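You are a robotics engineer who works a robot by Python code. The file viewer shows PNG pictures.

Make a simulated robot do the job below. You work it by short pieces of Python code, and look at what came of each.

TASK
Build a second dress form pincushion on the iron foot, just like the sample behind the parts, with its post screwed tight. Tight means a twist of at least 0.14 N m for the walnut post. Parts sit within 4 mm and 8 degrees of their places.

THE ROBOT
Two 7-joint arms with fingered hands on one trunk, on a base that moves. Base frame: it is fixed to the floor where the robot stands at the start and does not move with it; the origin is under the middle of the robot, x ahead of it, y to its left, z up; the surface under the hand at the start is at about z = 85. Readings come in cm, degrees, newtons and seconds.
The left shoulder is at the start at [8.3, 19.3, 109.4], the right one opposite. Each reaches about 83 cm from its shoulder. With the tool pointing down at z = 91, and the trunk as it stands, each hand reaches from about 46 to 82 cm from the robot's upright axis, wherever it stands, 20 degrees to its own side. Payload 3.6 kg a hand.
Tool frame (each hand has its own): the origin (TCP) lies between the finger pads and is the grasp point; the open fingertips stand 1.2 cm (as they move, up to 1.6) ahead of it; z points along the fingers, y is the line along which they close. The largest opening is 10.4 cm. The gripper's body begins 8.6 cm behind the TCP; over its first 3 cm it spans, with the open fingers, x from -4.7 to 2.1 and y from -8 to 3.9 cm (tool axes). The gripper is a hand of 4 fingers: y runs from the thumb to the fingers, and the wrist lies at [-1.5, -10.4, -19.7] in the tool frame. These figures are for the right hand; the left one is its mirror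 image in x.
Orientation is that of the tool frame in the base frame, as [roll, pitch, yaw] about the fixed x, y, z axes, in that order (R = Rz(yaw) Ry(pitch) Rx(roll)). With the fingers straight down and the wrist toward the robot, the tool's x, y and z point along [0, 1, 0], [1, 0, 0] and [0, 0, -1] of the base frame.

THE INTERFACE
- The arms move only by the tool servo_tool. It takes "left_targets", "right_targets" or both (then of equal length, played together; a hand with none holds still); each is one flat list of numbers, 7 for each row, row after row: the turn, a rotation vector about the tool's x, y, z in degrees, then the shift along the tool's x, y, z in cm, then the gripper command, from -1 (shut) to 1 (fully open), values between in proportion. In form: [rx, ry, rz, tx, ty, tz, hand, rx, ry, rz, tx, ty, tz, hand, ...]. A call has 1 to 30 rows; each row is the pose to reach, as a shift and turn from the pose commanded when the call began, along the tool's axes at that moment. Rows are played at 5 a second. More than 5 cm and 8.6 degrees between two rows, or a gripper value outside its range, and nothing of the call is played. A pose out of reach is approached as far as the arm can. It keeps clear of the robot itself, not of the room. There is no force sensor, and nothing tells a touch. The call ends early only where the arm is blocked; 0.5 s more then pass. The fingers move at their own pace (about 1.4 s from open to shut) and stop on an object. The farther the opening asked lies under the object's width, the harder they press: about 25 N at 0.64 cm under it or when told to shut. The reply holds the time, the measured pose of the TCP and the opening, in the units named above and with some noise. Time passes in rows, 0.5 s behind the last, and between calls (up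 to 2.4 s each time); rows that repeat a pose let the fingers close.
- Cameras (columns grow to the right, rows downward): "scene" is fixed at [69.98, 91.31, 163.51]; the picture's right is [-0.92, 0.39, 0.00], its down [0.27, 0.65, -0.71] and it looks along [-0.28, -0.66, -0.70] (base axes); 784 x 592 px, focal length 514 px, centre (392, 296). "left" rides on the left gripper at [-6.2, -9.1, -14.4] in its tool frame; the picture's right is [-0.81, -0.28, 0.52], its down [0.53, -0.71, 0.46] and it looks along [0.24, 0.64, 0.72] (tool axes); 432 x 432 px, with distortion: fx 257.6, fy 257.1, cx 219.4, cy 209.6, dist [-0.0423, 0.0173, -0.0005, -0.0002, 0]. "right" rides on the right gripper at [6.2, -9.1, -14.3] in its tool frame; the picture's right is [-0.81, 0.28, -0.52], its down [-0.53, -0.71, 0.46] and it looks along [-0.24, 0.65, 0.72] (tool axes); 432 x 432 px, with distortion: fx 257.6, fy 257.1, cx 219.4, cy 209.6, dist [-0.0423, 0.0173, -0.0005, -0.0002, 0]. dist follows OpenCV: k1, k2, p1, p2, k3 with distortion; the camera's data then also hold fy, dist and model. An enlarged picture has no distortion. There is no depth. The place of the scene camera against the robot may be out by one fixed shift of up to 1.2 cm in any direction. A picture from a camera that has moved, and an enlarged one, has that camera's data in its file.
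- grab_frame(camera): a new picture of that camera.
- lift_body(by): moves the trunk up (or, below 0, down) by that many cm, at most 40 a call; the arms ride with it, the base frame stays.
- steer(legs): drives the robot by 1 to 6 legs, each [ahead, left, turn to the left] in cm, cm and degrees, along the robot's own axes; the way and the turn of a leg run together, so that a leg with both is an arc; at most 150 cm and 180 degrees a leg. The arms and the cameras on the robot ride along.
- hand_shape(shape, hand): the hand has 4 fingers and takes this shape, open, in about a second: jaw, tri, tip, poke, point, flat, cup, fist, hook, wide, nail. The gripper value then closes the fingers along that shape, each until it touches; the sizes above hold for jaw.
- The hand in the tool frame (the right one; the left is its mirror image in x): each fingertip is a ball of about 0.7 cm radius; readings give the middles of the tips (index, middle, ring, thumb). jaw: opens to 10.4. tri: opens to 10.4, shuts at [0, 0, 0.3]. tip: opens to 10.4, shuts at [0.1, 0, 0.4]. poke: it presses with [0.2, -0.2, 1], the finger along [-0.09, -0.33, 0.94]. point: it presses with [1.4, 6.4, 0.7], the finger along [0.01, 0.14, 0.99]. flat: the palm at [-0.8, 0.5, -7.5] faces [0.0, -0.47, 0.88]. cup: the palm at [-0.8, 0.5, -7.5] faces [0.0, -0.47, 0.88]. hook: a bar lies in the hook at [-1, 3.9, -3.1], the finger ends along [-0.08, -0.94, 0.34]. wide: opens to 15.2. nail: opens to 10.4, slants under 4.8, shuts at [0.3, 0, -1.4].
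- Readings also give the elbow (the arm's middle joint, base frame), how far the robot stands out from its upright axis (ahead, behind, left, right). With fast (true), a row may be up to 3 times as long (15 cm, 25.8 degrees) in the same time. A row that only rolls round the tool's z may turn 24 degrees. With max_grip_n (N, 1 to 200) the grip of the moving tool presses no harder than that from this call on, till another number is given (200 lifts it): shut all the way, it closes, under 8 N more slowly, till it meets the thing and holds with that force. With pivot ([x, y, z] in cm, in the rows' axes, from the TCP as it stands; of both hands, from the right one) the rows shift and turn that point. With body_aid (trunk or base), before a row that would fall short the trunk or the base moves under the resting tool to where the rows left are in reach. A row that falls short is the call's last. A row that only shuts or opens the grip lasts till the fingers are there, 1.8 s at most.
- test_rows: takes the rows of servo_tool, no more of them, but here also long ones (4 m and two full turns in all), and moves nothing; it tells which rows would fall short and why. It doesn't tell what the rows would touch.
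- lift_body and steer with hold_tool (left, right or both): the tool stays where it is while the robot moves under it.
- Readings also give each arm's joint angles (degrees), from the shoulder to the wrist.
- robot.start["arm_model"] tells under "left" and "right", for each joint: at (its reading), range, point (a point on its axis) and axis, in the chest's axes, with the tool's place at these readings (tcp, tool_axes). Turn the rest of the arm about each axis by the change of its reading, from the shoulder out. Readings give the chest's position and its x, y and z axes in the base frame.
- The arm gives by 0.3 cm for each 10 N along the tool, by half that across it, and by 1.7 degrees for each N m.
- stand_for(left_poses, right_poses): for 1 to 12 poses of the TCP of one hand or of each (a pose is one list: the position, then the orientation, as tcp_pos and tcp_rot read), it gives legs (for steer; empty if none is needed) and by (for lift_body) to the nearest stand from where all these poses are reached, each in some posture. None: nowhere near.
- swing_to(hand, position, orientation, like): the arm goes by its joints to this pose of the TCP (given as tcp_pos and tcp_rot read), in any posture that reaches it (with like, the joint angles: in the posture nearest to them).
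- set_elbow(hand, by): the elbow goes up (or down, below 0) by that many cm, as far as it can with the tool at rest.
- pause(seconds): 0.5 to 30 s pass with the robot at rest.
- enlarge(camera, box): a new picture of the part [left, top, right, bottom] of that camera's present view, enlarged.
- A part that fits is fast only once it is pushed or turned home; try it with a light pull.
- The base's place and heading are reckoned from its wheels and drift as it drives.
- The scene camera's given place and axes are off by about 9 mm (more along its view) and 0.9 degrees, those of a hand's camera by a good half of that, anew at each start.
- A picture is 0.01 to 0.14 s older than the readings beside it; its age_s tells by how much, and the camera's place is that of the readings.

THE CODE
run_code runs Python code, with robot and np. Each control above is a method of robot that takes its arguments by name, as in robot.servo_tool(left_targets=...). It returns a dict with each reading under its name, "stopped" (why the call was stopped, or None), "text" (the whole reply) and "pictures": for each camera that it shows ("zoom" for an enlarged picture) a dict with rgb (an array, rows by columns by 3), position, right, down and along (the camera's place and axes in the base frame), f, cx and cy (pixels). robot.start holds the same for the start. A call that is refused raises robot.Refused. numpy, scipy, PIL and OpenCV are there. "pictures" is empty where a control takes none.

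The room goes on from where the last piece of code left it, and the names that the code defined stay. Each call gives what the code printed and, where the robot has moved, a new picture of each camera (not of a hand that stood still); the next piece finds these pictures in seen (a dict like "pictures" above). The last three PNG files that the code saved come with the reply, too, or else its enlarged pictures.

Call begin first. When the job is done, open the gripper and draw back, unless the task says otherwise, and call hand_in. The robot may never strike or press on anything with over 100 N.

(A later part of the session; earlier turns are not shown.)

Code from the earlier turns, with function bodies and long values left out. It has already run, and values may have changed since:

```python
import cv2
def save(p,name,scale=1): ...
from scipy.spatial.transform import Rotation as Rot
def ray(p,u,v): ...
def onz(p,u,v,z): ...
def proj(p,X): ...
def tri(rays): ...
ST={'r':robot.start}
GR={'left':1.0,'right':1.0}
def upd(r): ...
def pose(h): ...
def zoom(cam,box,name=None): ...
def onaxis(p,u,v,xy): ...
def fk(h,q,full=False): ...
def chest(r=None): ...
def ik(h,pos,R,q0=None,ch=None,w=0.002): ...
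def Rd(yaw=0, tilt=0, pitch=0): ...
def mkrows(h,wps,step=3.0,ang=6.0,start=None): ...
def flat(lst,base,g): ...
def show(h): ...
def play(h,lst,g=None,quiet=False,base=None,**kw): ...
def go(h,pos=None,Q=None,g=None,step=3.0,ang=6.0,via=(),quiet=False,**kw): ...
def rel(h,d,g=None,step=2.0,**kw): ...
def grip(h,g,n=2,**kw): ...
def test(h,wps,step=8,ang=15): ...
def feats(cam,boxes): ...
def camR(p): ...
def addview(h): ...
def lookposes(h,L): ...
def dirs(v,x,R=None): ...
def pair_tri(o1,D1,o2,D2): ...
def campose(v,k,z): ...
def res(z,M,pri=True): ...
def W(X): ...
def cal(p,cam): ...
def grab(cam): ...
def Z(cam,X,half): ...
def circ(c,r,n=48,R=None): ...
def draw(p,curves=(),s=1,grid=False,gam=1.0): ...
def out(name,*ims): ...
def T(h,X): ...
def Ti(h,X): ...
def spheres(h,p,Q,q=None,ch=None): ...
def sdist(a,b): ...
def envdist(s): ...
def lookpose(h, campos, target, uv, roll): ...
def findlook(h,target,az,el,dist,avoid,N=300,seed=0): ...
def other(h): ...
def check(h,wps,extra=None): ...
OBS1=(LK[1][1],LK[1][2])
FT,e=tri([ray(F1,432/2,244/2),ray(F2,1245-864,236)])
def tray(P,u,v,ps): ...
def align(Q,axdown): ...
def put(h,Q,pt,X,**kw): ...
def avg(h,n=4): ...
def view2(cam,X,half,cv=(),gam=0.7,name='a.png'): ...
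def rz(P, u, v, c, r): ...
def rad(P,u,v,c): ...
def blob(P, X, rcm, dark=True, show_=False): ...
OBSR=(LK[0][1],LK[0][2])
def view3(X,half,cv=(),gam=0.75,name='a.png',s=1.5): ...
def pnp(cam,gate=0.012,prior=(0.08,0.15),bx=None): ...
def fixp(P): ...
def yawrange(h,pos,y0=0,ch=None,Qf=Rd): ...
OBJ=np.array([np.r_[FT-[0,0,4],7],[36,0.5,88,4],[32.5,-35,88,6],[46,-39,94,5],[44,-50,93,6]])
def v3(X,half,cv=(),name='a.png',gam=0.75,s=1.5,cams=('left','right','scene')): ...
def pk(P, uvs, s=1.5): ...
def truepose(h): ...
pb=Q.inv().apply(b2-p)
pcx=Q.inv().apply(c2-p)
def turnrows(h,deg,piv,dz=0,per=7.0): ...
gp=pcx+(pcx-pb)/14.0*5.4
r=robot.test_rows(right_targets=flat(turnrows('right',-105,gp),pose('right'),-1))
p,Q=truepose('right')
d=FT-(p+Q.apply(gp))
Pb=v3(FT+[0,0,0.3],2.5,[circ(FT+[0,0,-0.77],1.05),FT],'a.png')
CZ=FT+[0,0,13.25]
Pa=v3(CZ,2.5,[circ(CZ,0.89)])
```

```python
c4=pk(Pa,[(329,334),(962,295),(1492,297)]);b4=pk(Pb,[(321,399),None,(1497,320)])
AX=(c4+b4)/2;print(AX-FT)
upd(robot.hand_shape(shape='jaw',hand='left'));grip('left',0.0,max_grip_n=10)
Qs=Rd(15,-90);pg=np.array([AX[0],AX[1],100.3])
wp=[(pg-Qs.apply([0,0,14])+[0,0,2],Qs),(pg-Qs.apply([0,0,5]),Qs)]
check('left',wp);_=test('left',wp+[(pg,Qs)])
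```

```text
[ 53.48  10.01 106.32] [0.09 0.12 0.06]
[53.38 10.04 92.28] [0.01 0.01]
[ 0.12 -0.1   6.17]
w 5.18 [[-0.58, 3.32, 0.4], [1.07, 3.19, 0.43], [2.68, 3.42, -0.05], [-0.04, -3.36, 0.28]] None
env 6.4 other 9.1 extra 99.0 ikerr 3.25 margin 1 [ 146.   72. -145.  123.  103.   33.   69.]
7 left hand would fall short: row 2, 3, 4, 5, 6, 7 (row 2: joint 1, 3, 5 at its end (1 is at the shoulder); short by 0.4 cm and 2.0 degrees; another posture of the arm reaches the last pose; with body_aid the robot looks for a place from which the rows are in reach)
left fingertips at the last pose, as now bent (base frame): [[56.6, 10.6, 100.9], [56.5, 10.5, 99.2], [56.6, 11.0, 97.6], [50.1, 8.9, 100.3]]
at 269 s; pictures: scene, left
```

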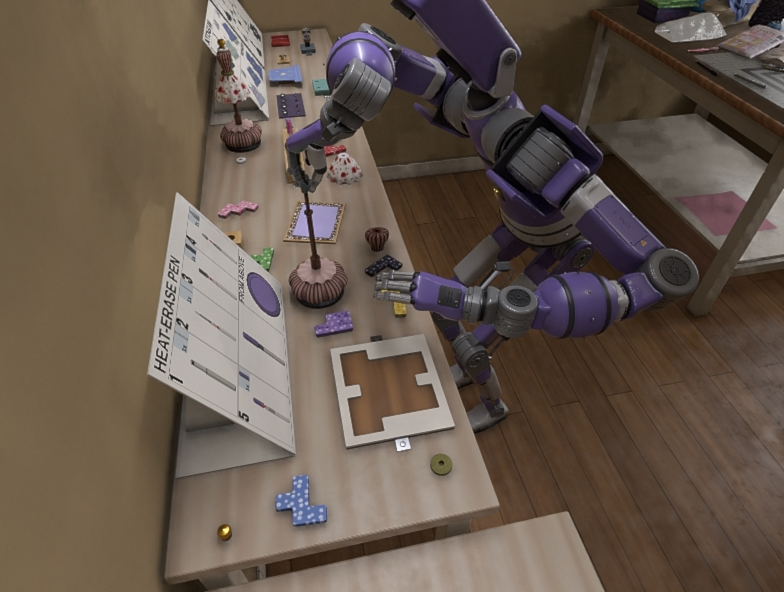

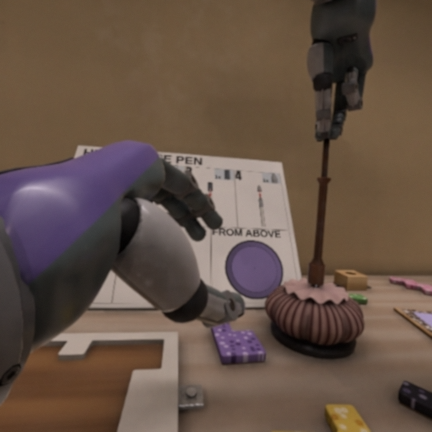

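```python
print(ST['r']['left_elbow'])
r=upd(robot.set_elbow(hand='left',by=-18));print(r['text'][:100],r['left_elbow']);show('left');show('right')
check('left',wp);_=test('left',wp+[(pg,Qs)])
```

```text
[-1.81, 46.83, 99.68]
time: 271.4
left_tcp_pos: [43.52, 27.86, 98.45]
left_tcp_rot: [124.4, 35.7, 54.5]
left_gripper_width [-1.87, 45.87, 97.55]
left [43.52, 27.86, 98.45] [124.4, 35.7, 54.5] w 5.18 q [169.1, 125.9, -141.9, 125.7, 143.7, -24.0, -42.8] stop None
right [52.73, 10.79, 111.84] [178.8, -1.5, 36.9] w 0.62 q [152.9, -16.2, -94.1, 54.0, -93.7, 115.1, -65.7] stop None
env 6.4 other 9.1 extra 99.0 ikerr 3.24 margin 1 [ 146.   72. -145.  123.  102.   33.   70.]
7 left hand would fall short: row 2, 3, 4, 5, 6, 7 (row 2: joint 1, 3 at its end (1 is at the shoulder); short by 0.6 cm and 3.0 degrees; another posture of the arm reaches the last pose; with body_aid the robot looks for a place from which the rows are in reach)
left fingertips at the last pose, as now bent (base frame): [[56.6, 10.6, 100.9], [56.5, 10.5, 99.2], [56.6, 11.0, 97.6], [50.1, 8.9, 100.3]]
at 272 s; pictures: scene
```

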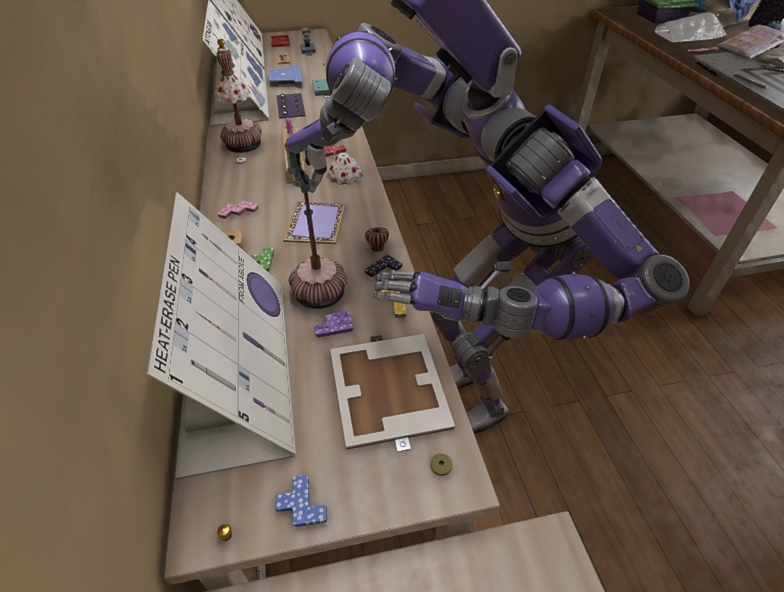

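```python
wp0=[([46,34,108],OBS1[1]),([50,36,110],Rd(-10,-20))]
check('left',wp0);go('left',*wp0[1],via=wp0[:1]);print(ST['r']['left_elbow'])
r=upd(robot.set_elbow(hand='left',by=-20));print(r['left_elbow']);show('left');show('right')
check('left',wp);_=test('left',wp+[(pg,Qs)])
```

```text
env 10.1 other 10.7 extra 99.0 ikerr 0.00 margin 2 [ 160.   80. -103.   93.  112.  -75.   12.]
left [49.89, 36.12, 110.1] [179.9, 20.1, 79.9] w 5.14 q [145.9, 80.1, -86.8, 92.8, 109.5, -77.2, 12.7] stop None
[15.29, 49.47, 114.98]
[26.13, 43.2, 103.53]
left [49.87, 36.16, 110.05] [180.0, 20.1, 80.0] w 5.14 q [89.3, 50.6, 4.2, 92.8, 74.9, -114.5, 14.0] stop None
right [52.78, 10.93, 111.97] [178.7, -1.6, 37.0] w 0.62 q [153.2, -16.3, -94.6, 53.9, -93.1, 114.8, -65.7] stop None
env 1.3 other 9.2 extra 99.0 ikerr 0.00 margin 2 [ 46.  -6.  29. 123.  65. -80.  42.]
8 every row is in reach
left fingertips at the last pose, as now bent (base frame): [[56.7, 10.4, 100.8], [56.7, 10.4, 99.1], [56.7, 10.8, 97.5], [50.2, 8.8, 100.2]]
at 281 s; pictures: scene, left
```

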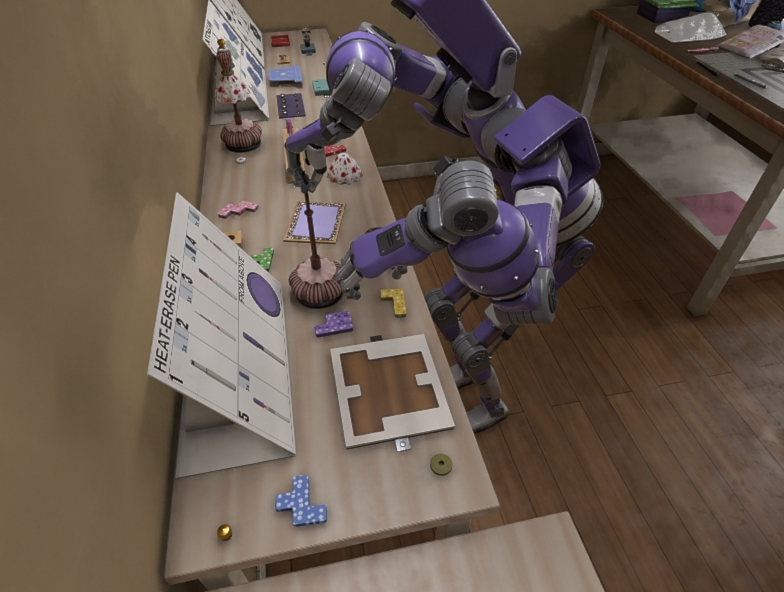

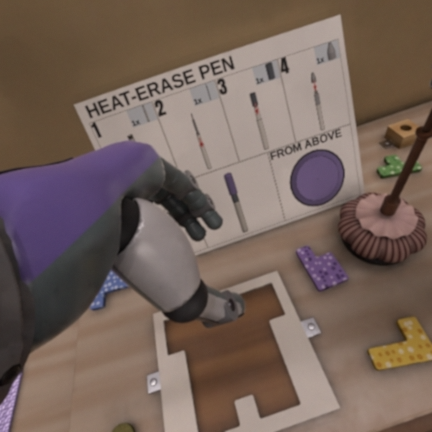

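```python
def clr(h):
    s=spheres(h,*pose(h),ST['r'][h+'_joint angles']);o=other(h)
    print('elbow',ST['r'][h+'_elbow'],'env %.1f other %.1f'%(envdist(s),sdist(s,spheres(o,*pose(o),ST['r'][o+'_joint angles']))))
go('left',[50,28,107],Rd(5,-60));clr('left')
go('left',pg-Qs.apply([0,0,14])+[0,0,4],Qs);clr('left')
```

```text
left [50.0, 27.87, 106.93] [-179.9, 59.8, 95.2] w 5.14 q [58.4, 43.6, 22.3, 109.2, 87.3, -88.8, 46.3] stop None
elbow [20.21, 41.7, 93.12] env 11.4 other 11.5
left [49.77, 23.65, 104.32] [64.9, 89.6, -10.2] w 5.14 q [41.7, 18.4, 31.9, 120.5, 83.6, -71.4, 51.2] stop None
elbow [15.52, 30.69, 83.13] env 6.5 other 8.9
at 287 s; pictures: scene, left
```

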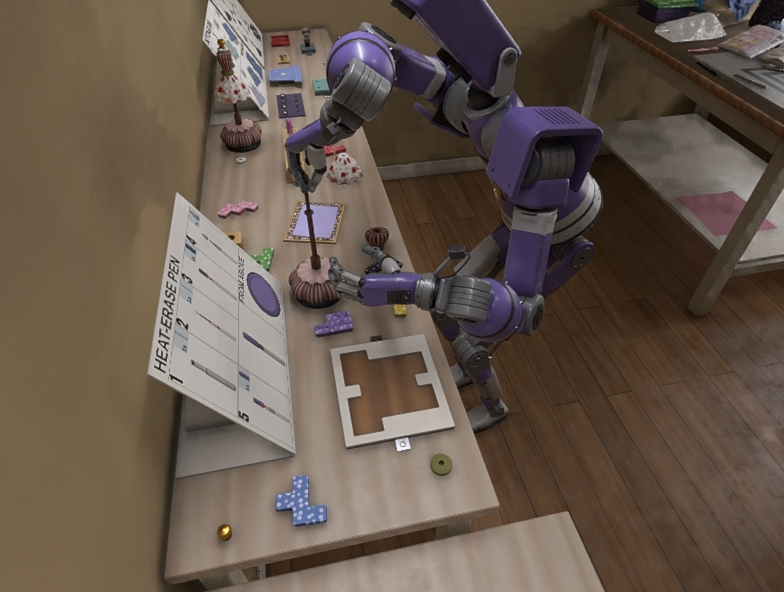

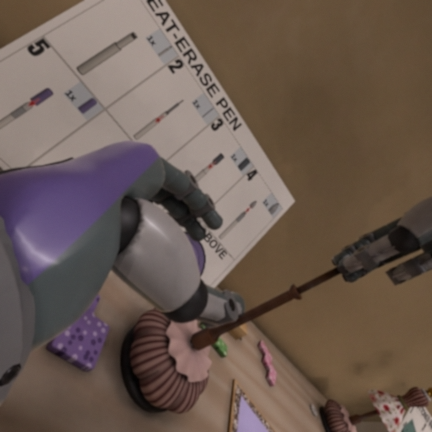

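```python
r=upd(robot.set_elbow(hand='left',by=11));show('left');clr('left')
go('left',pg-Qs.apply([0,0,6]),Qs,step=2);clr('left')
go('left',pg-Qs.apply([0,0,0.2]),Qs,step=1);clr('left')
upd(robot.pause(seconds=0.5));pnp('left')
p,Q=truepose('left');print('post in left tool',Q.inv().apply(pg-p))
Pa=v3(pg,5,[np.array([b4,c4]),p+Q.apply([0,0,0.35])])
```

```text
left [49.77, 23.65, 104.29] [89.8, 89.7, 14.8] w 5.14 q [21.9, 53.9, 17.7, 120.4, 109.2, -30.3, 45.2] stop None
elbow [7.8, 45.09, 93.47] env 10.5 other 8.9
left [51.98, 15.76, 100.41] [-17.6, 89.6, -92.8] w 5.14 q [33.3, 56.1, -7.8, 122.5, 85.7, -14.5, 63.3] stop None
elbow [11.22, 44.84, 93.89] env 6.4 other 9.5
left [53.34, 10.15, 100.22] [-165.9, 89.6, 119.5] w 5.14 q [40.4, 41.1, -11.5, 124.0, 58.3, -26.3, 80.1] stop None
elbow [14.47, 39.01, 88.1] env 4.2 other 7.4
pnp left 145 rms 0.41 [ 0.06 -0.06  0.05  0.03 -0.04 -0.02]
post in left tool [-0.01  0.08  0.44]
at 295 s; pictures: scene, left, a.png
```

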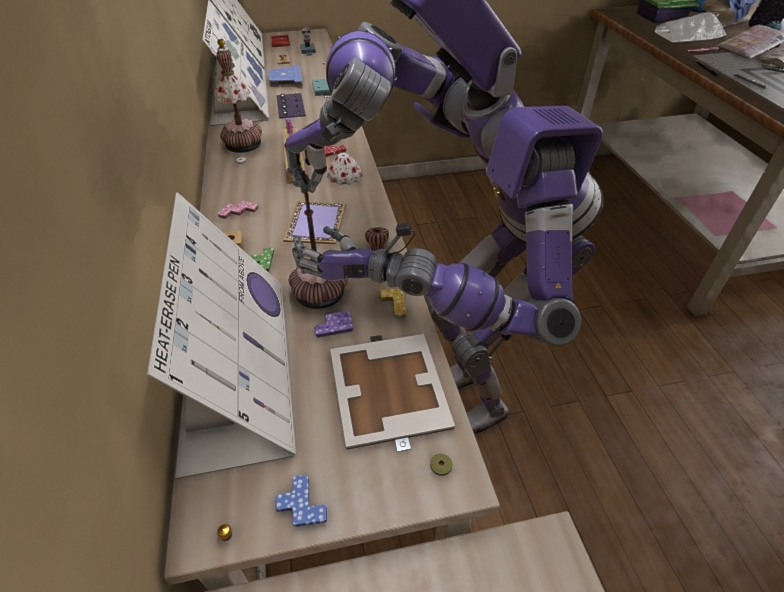

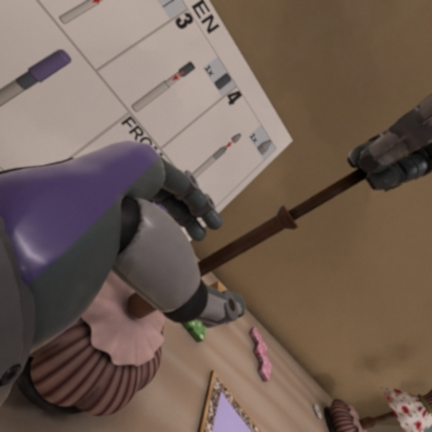

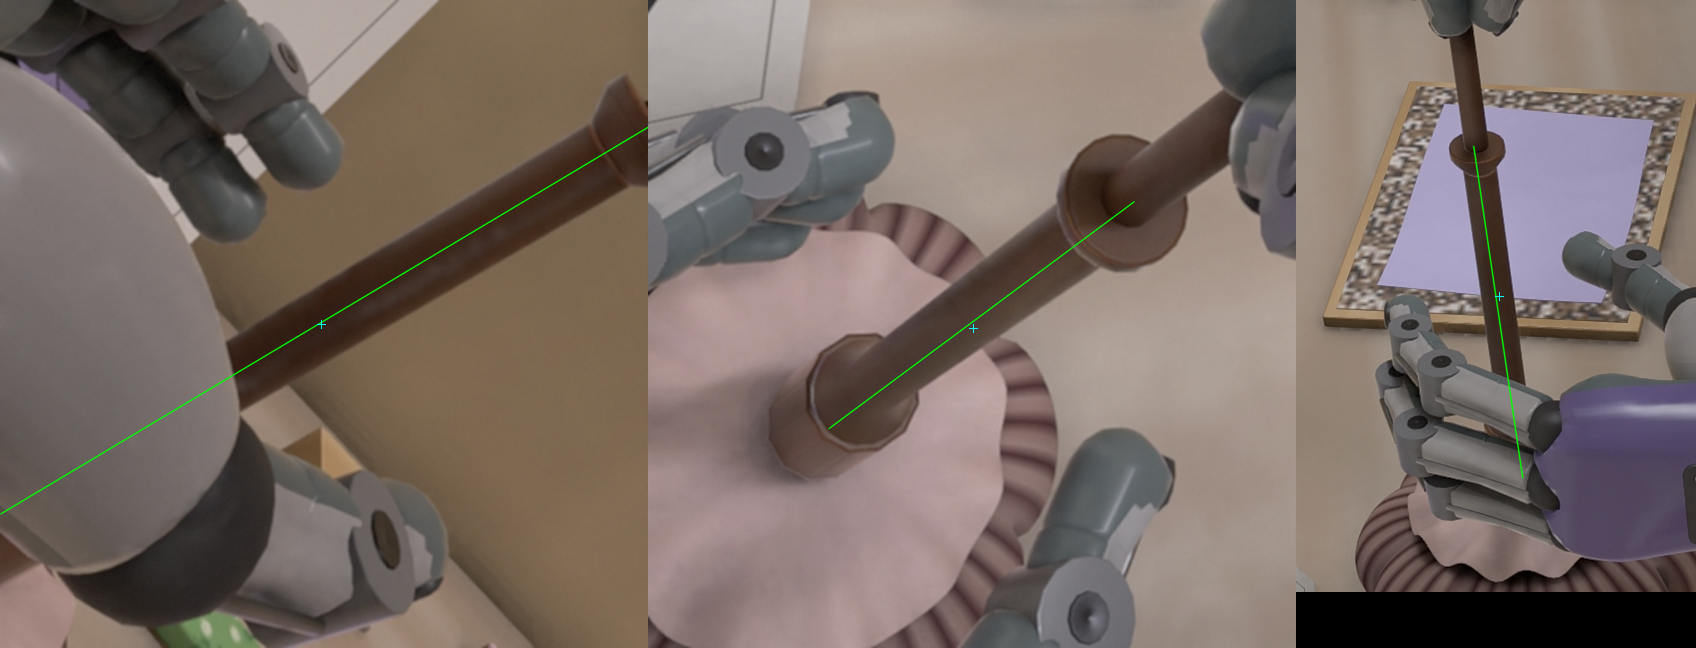

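```python
def trel(h,d,g=None,n=1,**kw):
    if g is not None: GR[h]=g
    rows=[]
    for i in range(1,n+1): rows+=[0,0,0]+[float(x)*i/n for x in d]+[float(GR[h])]
    r=upd(robot.servo_tool(**{h+'_targets':rows},**kw));show(h);return r
trel('left',[0,0.05,0.2])
grip('left',-0.65,n=2,max_grip_n=6);grip('left',-1,n=4,max_grip_n=6);grip('left',-1,n=3,max_grip_n=15)
trel('right',[0,-0.35,0],g=-0.88,n=3);print(ST['r']['right_fingertips'])
Pa=v3(FT+[0,0,12],9,[np.array([b4,c4])])
rel('right',[0,0,1.5],step=0.25);print(ST['r']['right_fingertips'],ST['r']['left_fingertips'])
Pa=v3(FT+[0,0,12],9,[np.array([b4,c4])],'b.png')
```

```text
left [53.52, 10.04, 100.24] [-144.1, 89.6, 141.1] w 5.14 q [40.8, 40.7, -11.7, 123.8, 58.1, -26.6, 80.2] stop None
w 1.82 [[-0.62, 1.63, 0.4], [1.02, 1.58, 0.46], [2.78, 1.65, 0.06], [-0.05, -1.63, 0.26]] None
w 0.67 [[-0.65, 0.9, 0.46], [1.1, 1.07, 0.36], [2.8, 0.98, -0.06], [0.07, -1.17, 0.33]] None
w 0.5 [[-0.65, 0.9, 0.46], [1.14, 0.84, 0.42], [2.68, 1.05, 0.07], [-0.01, -1.2, 0.26]] None
right [52.51, 11.15, 112.02] [178.8, -1.6, 37.0] w 0.5 q [153.3, -16.7, -94.5, 53.6, -93.0, 115.0, -65.5] stop None
[[0.91, 1.01, 0.41], [-0.85, 1.05, 0.41], [-2.56, -0.67, -5.53], [-0.02, -1.03, 0.28]]
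right [52.46, 11.1, 113.48] [179.0, -1.6, 37.0] w 0.55 q [154.6, -17.6, -94.1, 50.6, -92.9, 115.7, -67.9] stop None
[[0.79, 1.03, 0.33], [-0.77, 1.03, 0.39], [-2.56, -0.67, -5.53], [-0.02, -1.03, 0.28]] [[-0.6, 0.75, 0.35], [1.14, 0.84, 0.42], [2.74, 0.95, -0.03], [-0.01, -1.2, 0.26]]
at 304 s; pictures: scene, right, left, a.png, b.png
```

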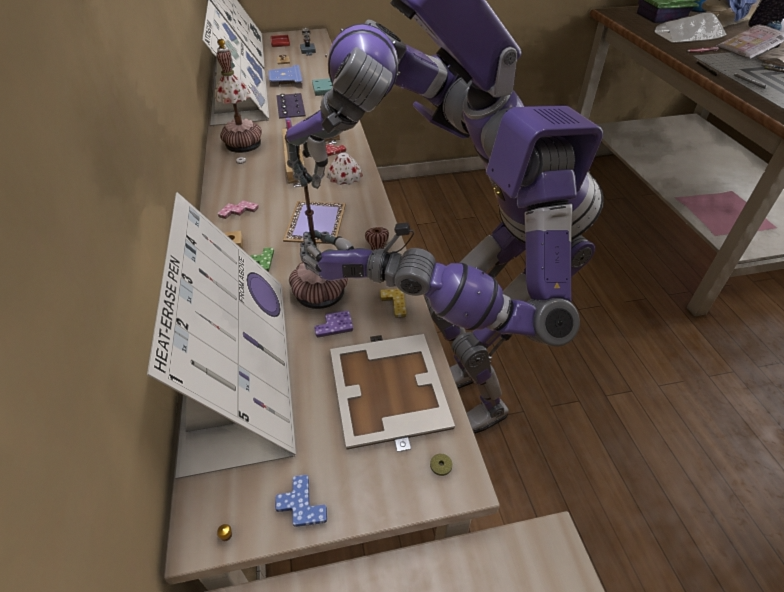

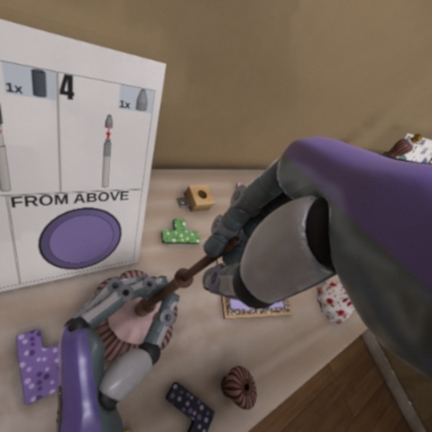

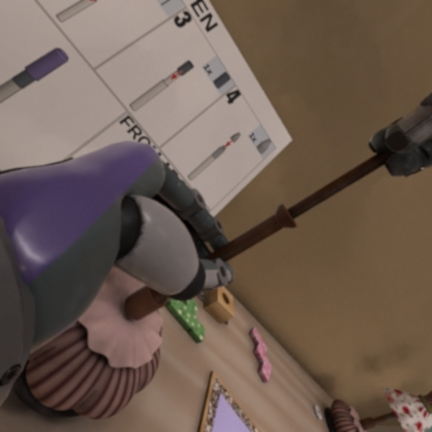

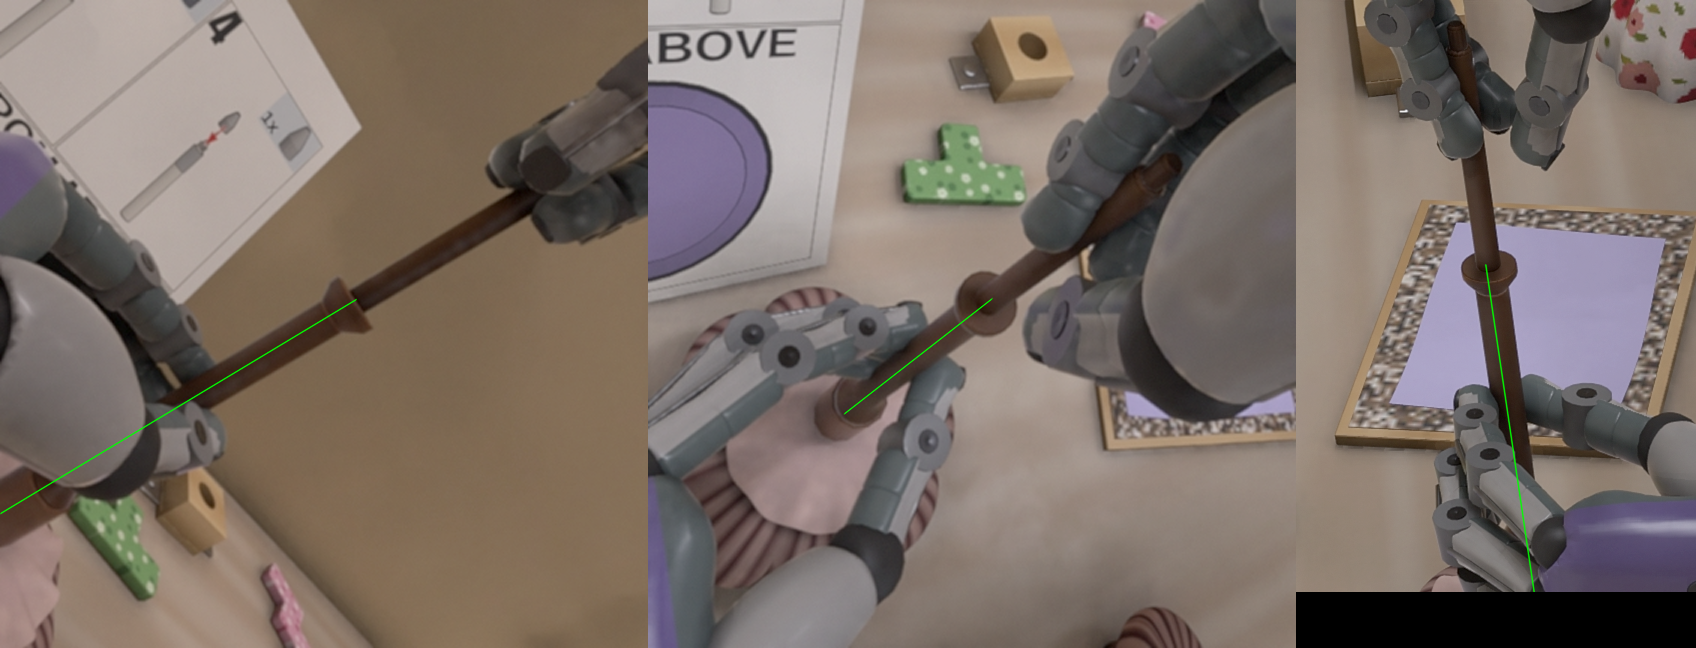

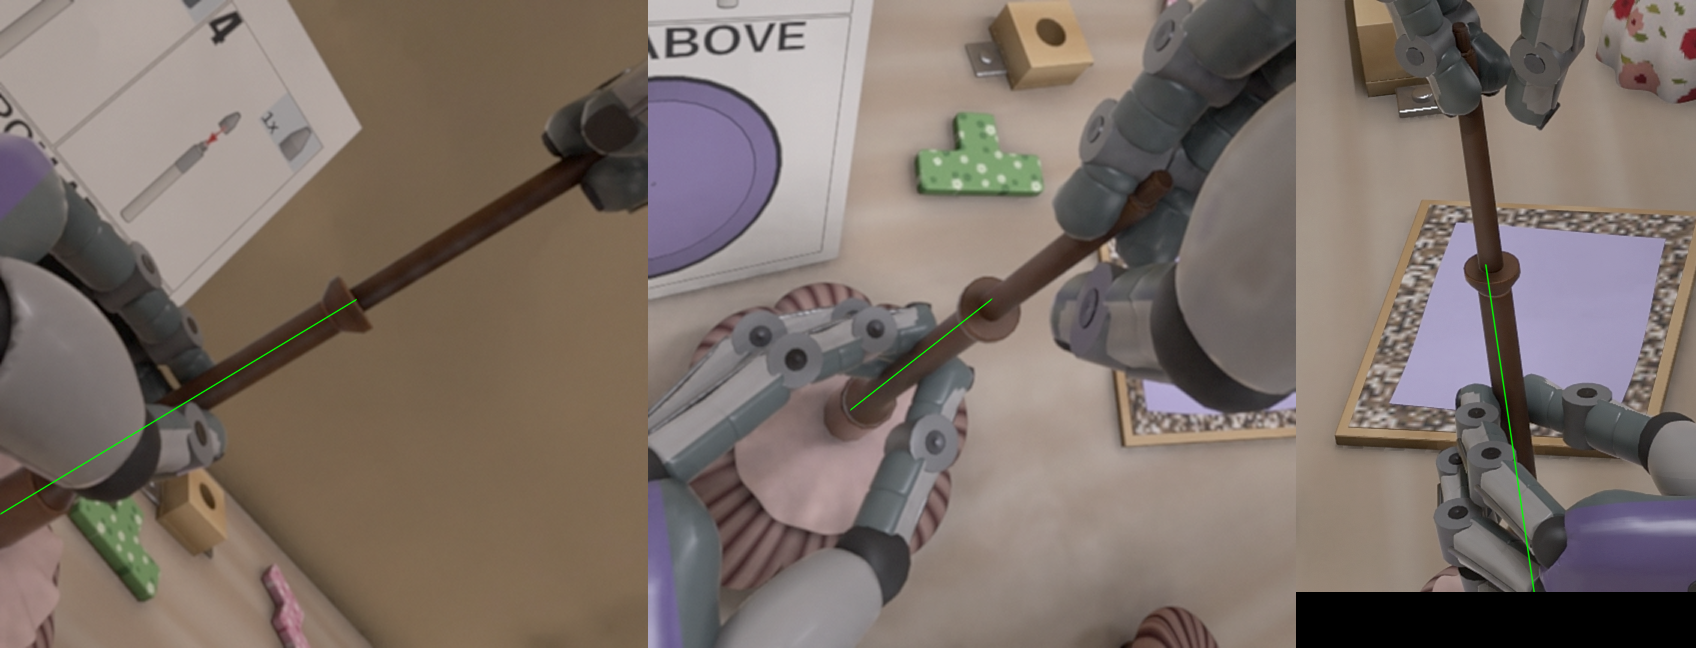

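```python
play('right',turnrows('right',14,np.array([0,1.1,0.3]),3.4,1.2))
go('right',[52,6,121],Rd(-10),step=1.5)
Pa=v3(FT+[0,0,12],13,[np.array([b4,c4])],'b.png')
```

```text
right [52.42, 10.98, 116.76] [178.7, -1.5, 50.8] w 0.55 q [158.1, -12.4, -91.0, 57.2, -93.8, 111.2, -78.7] stop None
right [52.05, 5.99, 121.13] [-179.7, 0.0, 80.0] w 0.55 q [159.0, 5.4, -83.8, 74.0, -93.2, 101.7, -103.8] stop None
at 308 s; pictures: scene, right, b.png
```

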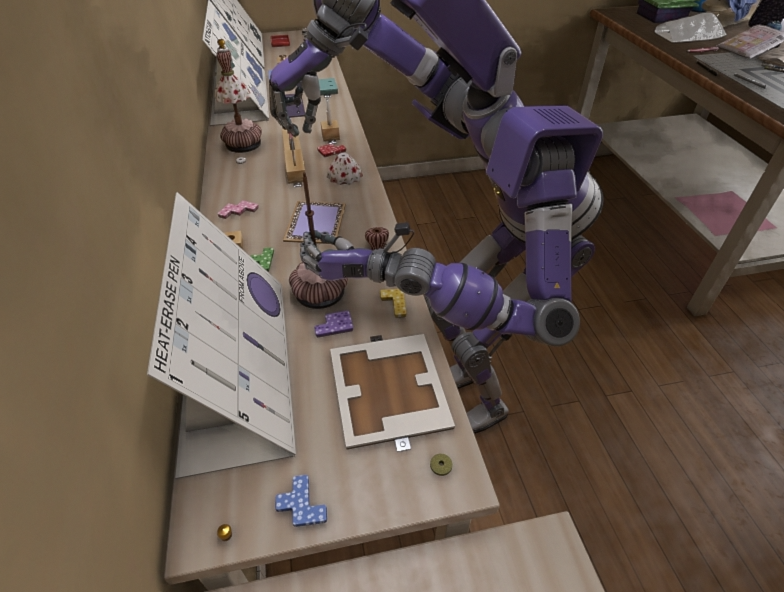

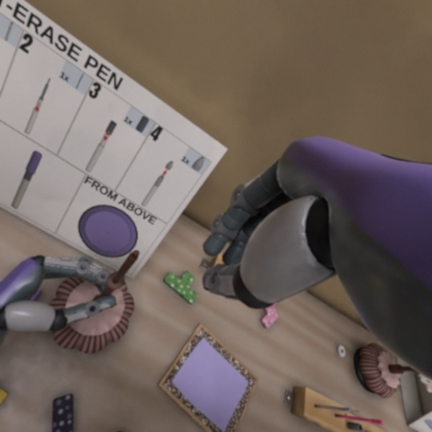

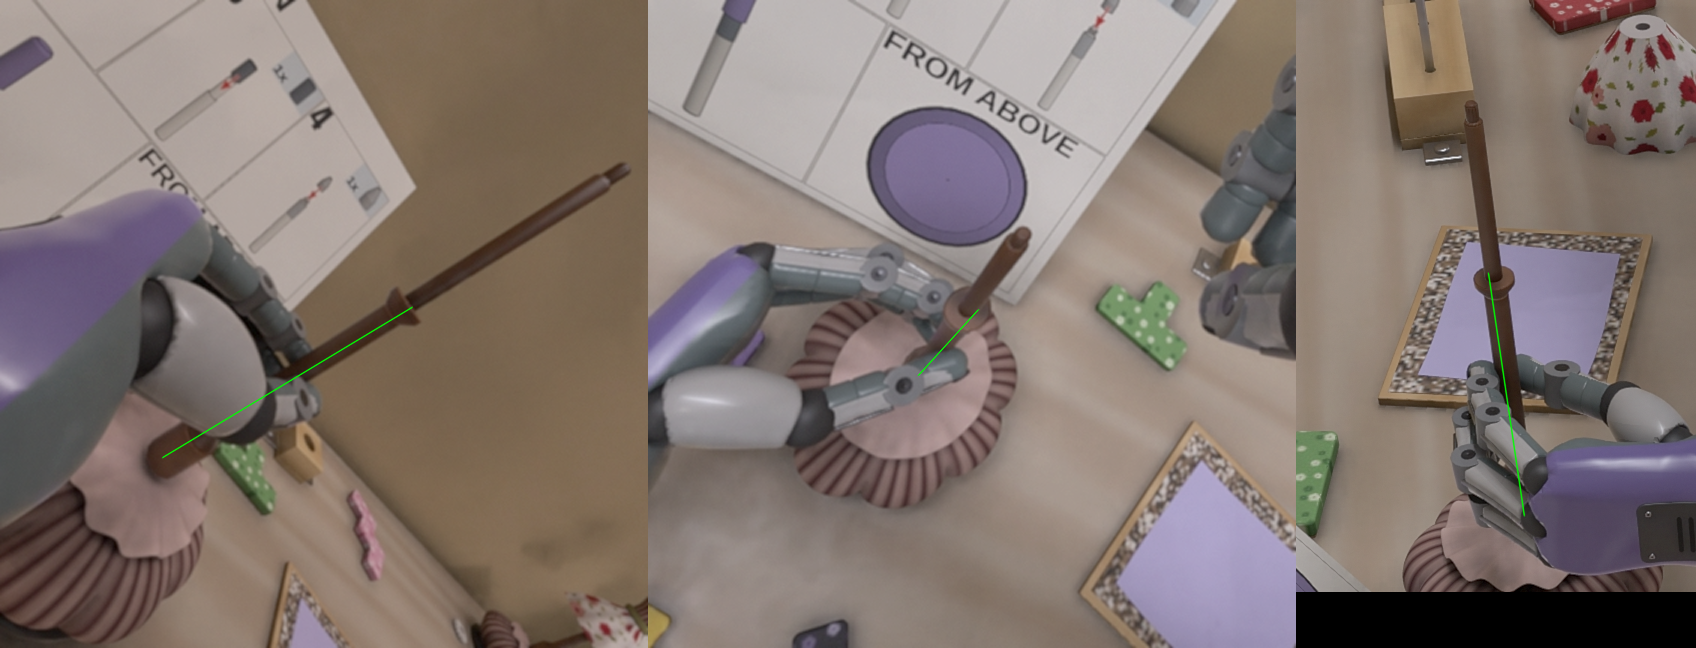

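```python
wp=[([50,-12,116],Rd(10,10)),(OBSR[0]-[0,0,1.5],OBSR[1])]
check('right',wp,OBJ);go('right',*wp[1],via=wp[:1]);clr('right')
grip('left',-0.7,n=3,max_grip_n=15);upd(robot.pause(seconds=1))
pnp('right');pnp('left')
Pa=v3(FT+[0,0,13.2],3,[circ(FT+[0,0,13.2],0.89)],'a.png')
Pb=v3(FT+[0,0,-0.5],3,[circ(FT+[0,0,-0.8],1.05)],'b.png')
```

```text
env 5.8 other 18.5 extra 6.6 ikerr 0.00 margin 13 [ 110.   75.  -85.  122.  -91.   25. -154.]
right [50.08, -13.84, 95.27] [159.0, -27.3, 123.0] w 0.55 q [110.5, 75.6, -84.6, 122.1, -90.3, 24.9, -154.4] stop None
elbow [18.33, -49.0, 109.64] env 5.8 other 18.7
w 1.57 [[-0.54, 1.51, 0.44], [1.08, 1.52, 0.42], [2.77, 1.55, 0.03], [0.02, -1.55, 0.32]] None
pnp right 305 rms 0.41 [-0.03 -0.06  0.01  0.01 -0.   -0.02]
pnp left 147 rms 0.43 [ 0.01  0.02 -0.01 -0.01  0.1  -0.03]
at 315 s; pictures: scene, right, left, a.png, b.png
```

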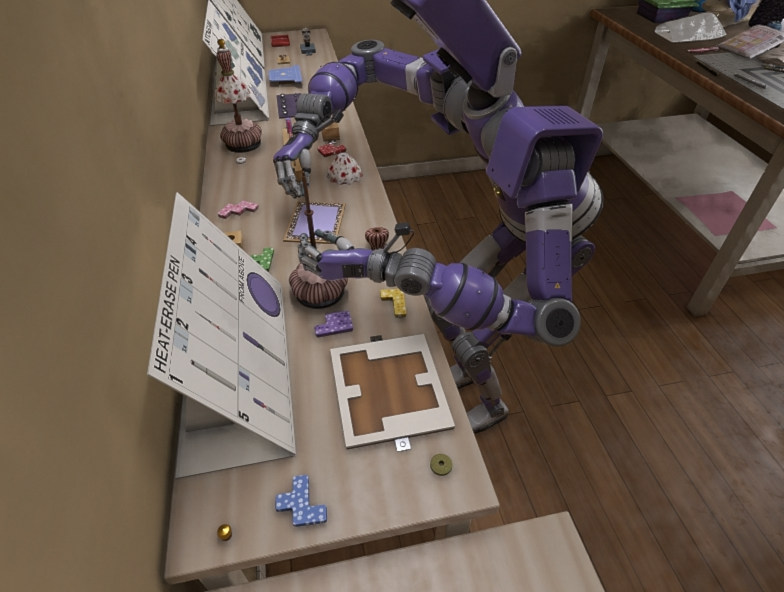

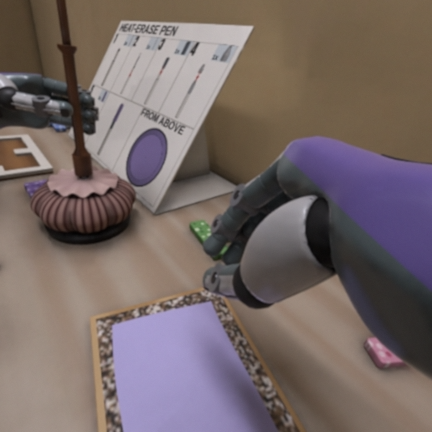

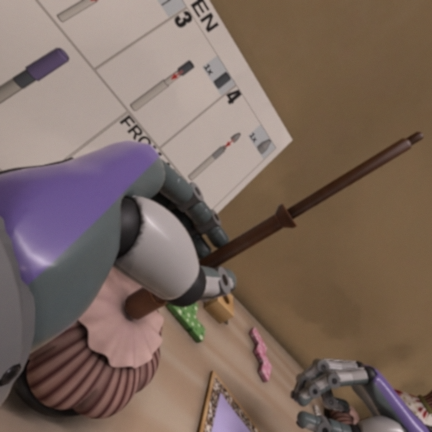

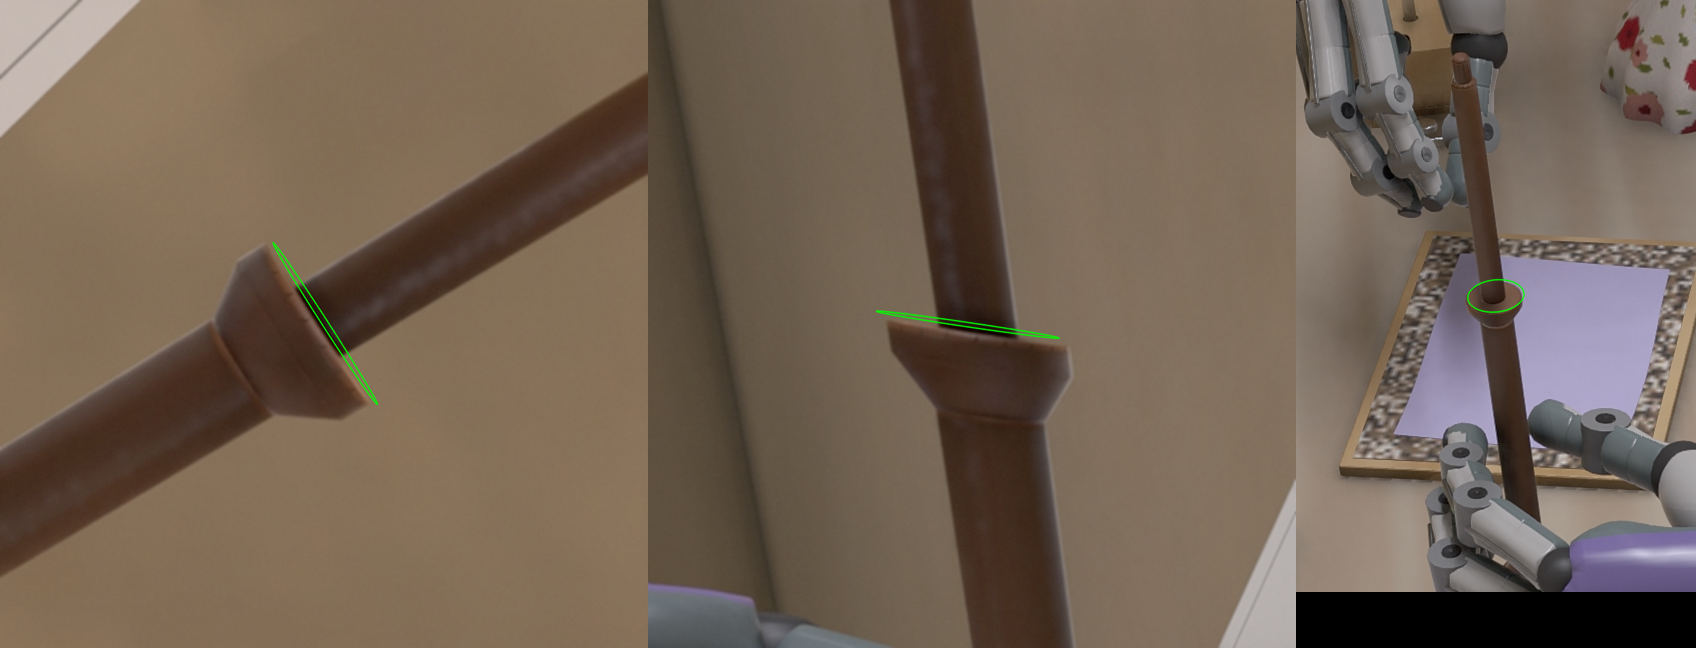

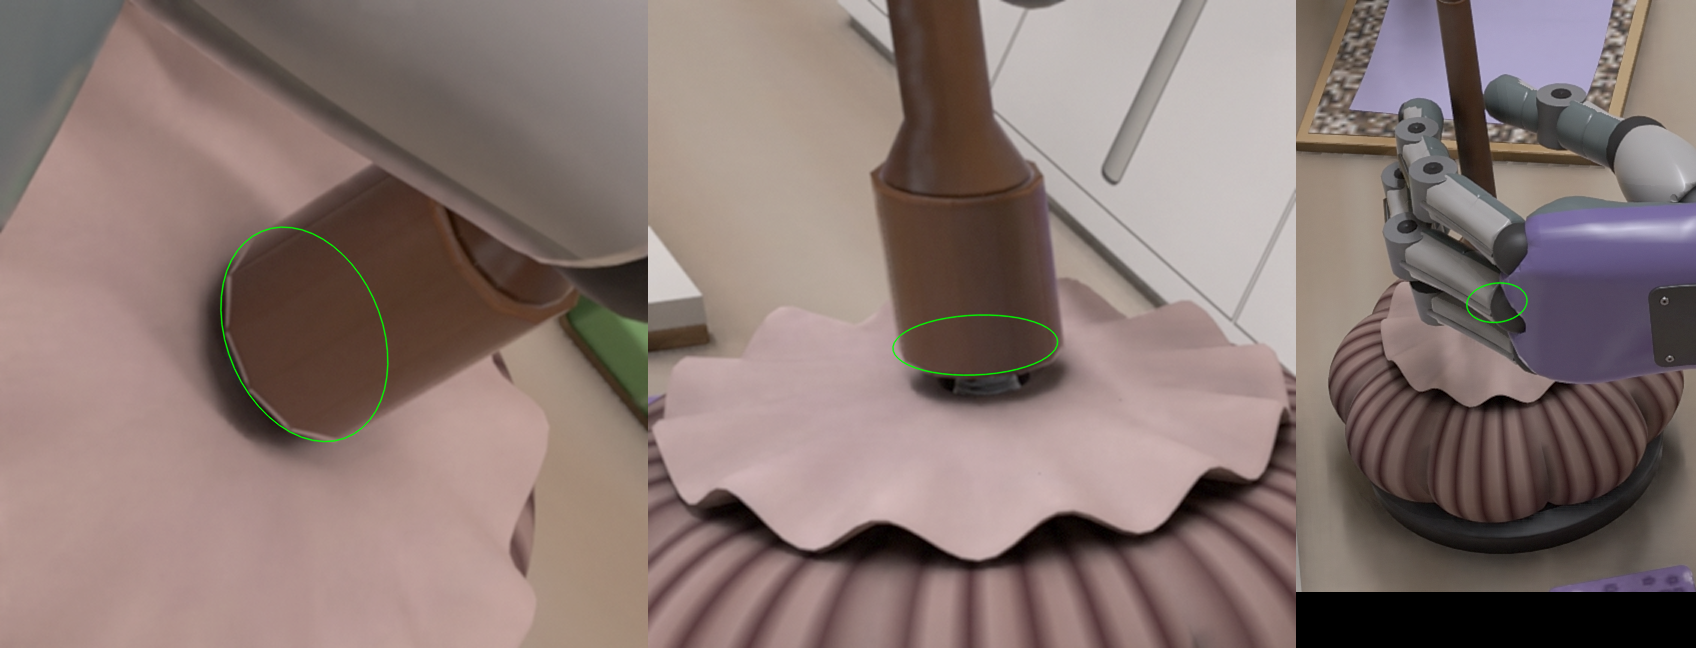

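```python
c5=pk(Pa,[(317,327),(978,333),(1495,298)]);b5=pk(Pb,[(307,335),(980,345),None])
AX=(c5+b5)/2;print(AX-FT)
PIV=np.array([0,-0.08,0.22]);ZG=100.2
def sideyaw(h='left'):
    y=pose(h)[1].apply([0,1,0]);return np.degrees(np.arctan2(y[1],y[0]))
def arc(y1,g=None,per=6,z=None,h='left',tilt=-90,**kw):
    y0=sideyaw(h);n=int(max(1,np.ceil(abs(y1-y0)/per)));z0=T(h,PIV)[2];z1=z0 if z is None else z;L=[]
    for i in range(1,n+1):
        Q=Rd(y0+(y1-y0)*i/n,tilt);L.append((np.array([AX[0],AX[1],z0+(z1-z0)*i/n])-Q.apply(PIV),Q))
    return play(h,L,g,**kw)
grip('left',-0.4,n=1)
arc(35,z=ZG);clr('left')
arc(55,z=ZG);clr('left')
arc(15,z=ZG);clr('left')
arc(-25,z=ZG);clr('left')
```

```text
[ 53.37  10.09 106.25] [0.01 0.02 0.02]
[53.33 10.09 92.3 ] [0.02 0.02]
[ 0.03 -0.03  6.15]
w 3.06 [[-0.66, 2.18, 0.38], [1.13, 2.3, 0.42], [2.81, 2.31, -0.02], [0.12, -2.29, 0.28]] None
left [53.39, 10.22, 100.2] [-79.2, 89.8, -134.2] w 3.09 q [32.9, 14.5, -4.9, 134.7, 18.9, -42.8, 90.8] stop None
elbow [11.1, 26.81, 80.92] env 3.5 other 17.0
left [53.19, 10.15, 100.28] [-81.4, 89.9, -116.4] w 3.09 q [29.4, -0.5, -14.7, 138.0, -22.8, -47.8, 104.6] stop None
elbow [9.53, 18.01, 80.35] env 3.9 other 15.2
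left [53.41, 10.49, 100.05] [42.0, 89.6, -33.0] w 3.09 q [46.1, 53.9, -24.0, 123.1, 43.1, -13.6, 103.4] stop None
elbow [15.01, 43.89, 93.03] env 5.0 other 19.2
left [53.6, 10.26, 100.18] [-115.0, 89.6, 129.7] w 3.1 q [118.9, 55.5, -109.1, 85.2, 17.8, 51.6, 152.5] stop None
elbow [27.9, 43.84, 109.31] env 5.2 other 16.9
at 322 s; pictures: scene, left
```

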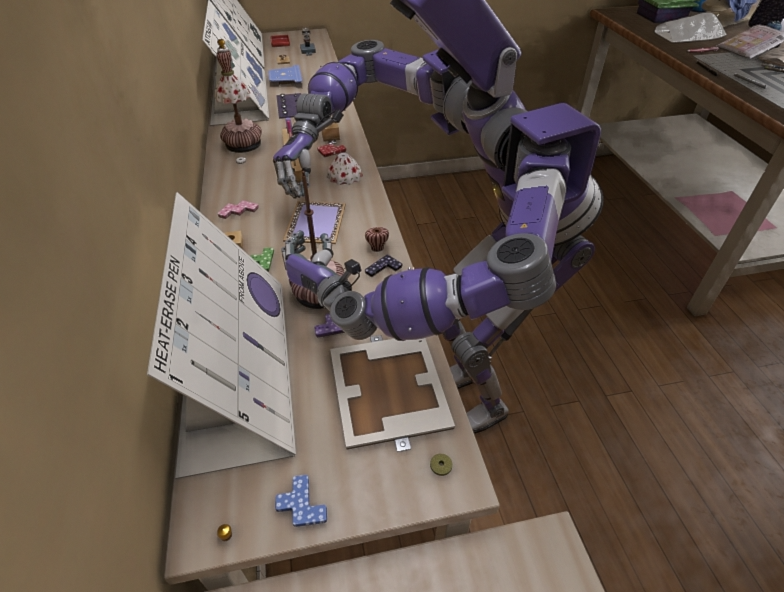

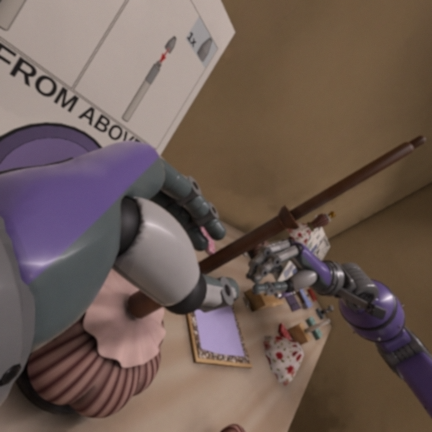

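```python
arc(55,z=ZG,per=7);clr('left')
def centre(h='left',X=None):
    upd(robot.pause(seconds=0.5));pnp(h);p,Q=truepose(h);X=np.array([AX[0],AX[1],(p+Q.apply(PIV))[2]]);d=Q.inv().apply(X-p)-PIV;print('off',d)
    if np.linalg.norm(d)>0.04: trel(h,d)
centre()
def stroke(deg,g,dx=0,per=6,h='left',**kw):
    n=int(np.ceil(abs(deg)/per));rows=[];GR[h]=g
    for i in range(1,n+1): rows+=[deg*i/n,0,0,dx*i/n,0,0,g]
    r=upd(robot.servo_tool(**{h+'_targets':[float(x) for x in rows]},pivot=[float(x) for x in PIV],**kw))
    if r['stopped'] or 'short' in r['text']: print('!!',r['text'][:300])
    return r
gR=grab('right');uvc=proj(gR,c5);uvf=proj(gR,FT+[0,0,-3]);BOXC=[uvc[0]-36,max(0,uvc[1]-36),uvc[0]+36,max(0,uvc[1]-36)+72];BOXF=[uvf[0]-60,uvf[1]-60,uvf[0]+60,uvf[1]+60]
def gray(p): return cv2.cvtColor(p['rgb'],cv2.COLOR_RGB2GRAY).astype(np.float32)
def match(ref,im,box):
    x0,y0,x1,y1=box;m=cv2.matchTemplate(im,ref[y0:y1,x0:x1],cv2.TM_CCOEFF_NORMED);_,mx,_,(x,y)=cv2.minMaxLoc(m)
    sp=lambda a,b,c:0.5*(a-c)/(a-2*b+c)
    try: return np.array([x+sp(*m[y,x-1:x+2])-x0,y+sp(*m[y-1:y+2,x])-y0]),mx
    except Exception: return np.array([x-x0,y-y0]),mx
RC0=cal(zoom('right',BOXC),'right');RF0=cal(zoom('right',BOXF),'right')
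uc=proj(RC0,c5).astype(int);sc=np.linalg.norm(proj(RC0,c5+[0,0,0.5])-proj(RC0,c5-[0,0,0.5]))
def monitor():
    a=zoom('right',BOXC);b=zoom('right',BOXF)
    d,m=match(gray(RC0),gray(a),(uc[0]-80,uc[1]-30,uc[0]+80,uc[1]+80))
    d2,m2=match(gray(RF0),gray(b),(130,250,300,320))
    print('collar side %.2f down %.3f (%.2f) | cushion px'%(d[0]/sc,d[1]/sc,m),d2,round(m2,2),'yaw %.1f'%sideyaw(),'w',ST['r']['left_gripper_width']);return a,b
def cycle(N=10,deg=80):
    GR['left']=-1;upd(robot.servo_tool(left_targets=[0,0,0,0,0,0,-0.68]*2,max_grip_n=6));upd(robot.servo_tool(left_targets=[0,0,0,0,0,0,-1]*3,max_grip_n=6))
    stroke(deg,-1,0.04,max_grip_n=N);a,b=monitor()
    upd(robot.servo_tool(left_targets=[0,0,0,0,0,0,-0.5]*2));stroke(-deg,-0.5,0,per=8);clr('left');return monitor()
monitor()
a,b=cycle();a,b=cycle()
out('a.png',RC0['rgb'],a['rgb'],RF0['rgb'],b['rgb'])
```

```text
left [53.07, 10.36, 100.26] [23.9, 89.7, -11.0] w 3.1 q [87.8, 50.8, -84.6, 138.1, 149.8, 87.9, -1.5] stop None
elbow [26.33, 41.18, 99.32] env 6.3 other 15.4
pnp left 186 rms 0.39 [-0.    0.07  0.13  0.06 -0.04  0.01]
off [0.   0.   0.27]
left [53.37, 10.01, 100.19] [23.9, 89.7, -11.0] w 3.1 q [87.9, 50.2, -84.4, 137.5, 150.0, 87.9, -1.7] stop None
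collar side 0.00 down -0.000 (1.00) | cushion px [-0.    0.03] 1.0 yaw 55.1 w 3.1
collar side 0.16 down -0.240 (0.98) | cushion px [-15.41 -14.81] 0.93 yaw -24.8 w 0.44
elbow [26.25, 41.3, 98.99] env 6.2 other 15.0
collar side -0.19 down -0.015 (0.99) | cushion px [-18.15   2.06] 0.95 yaw 55.1 w 2.55
collar side 0.16 down -0.288 (0.97) | cushion px [-22.32 -18.73] 0.89 yaw -25.1 w 0.12
elbow [26.09, 41.35, 98.69] env 6.0 other 15.0
collar side -0.29 down -0.022 (0.99) | cushion px [-24.96   2.35] 0.92 yaw 54.9 w 2.71
at 347 s; pictures: scene, left, a.png
```

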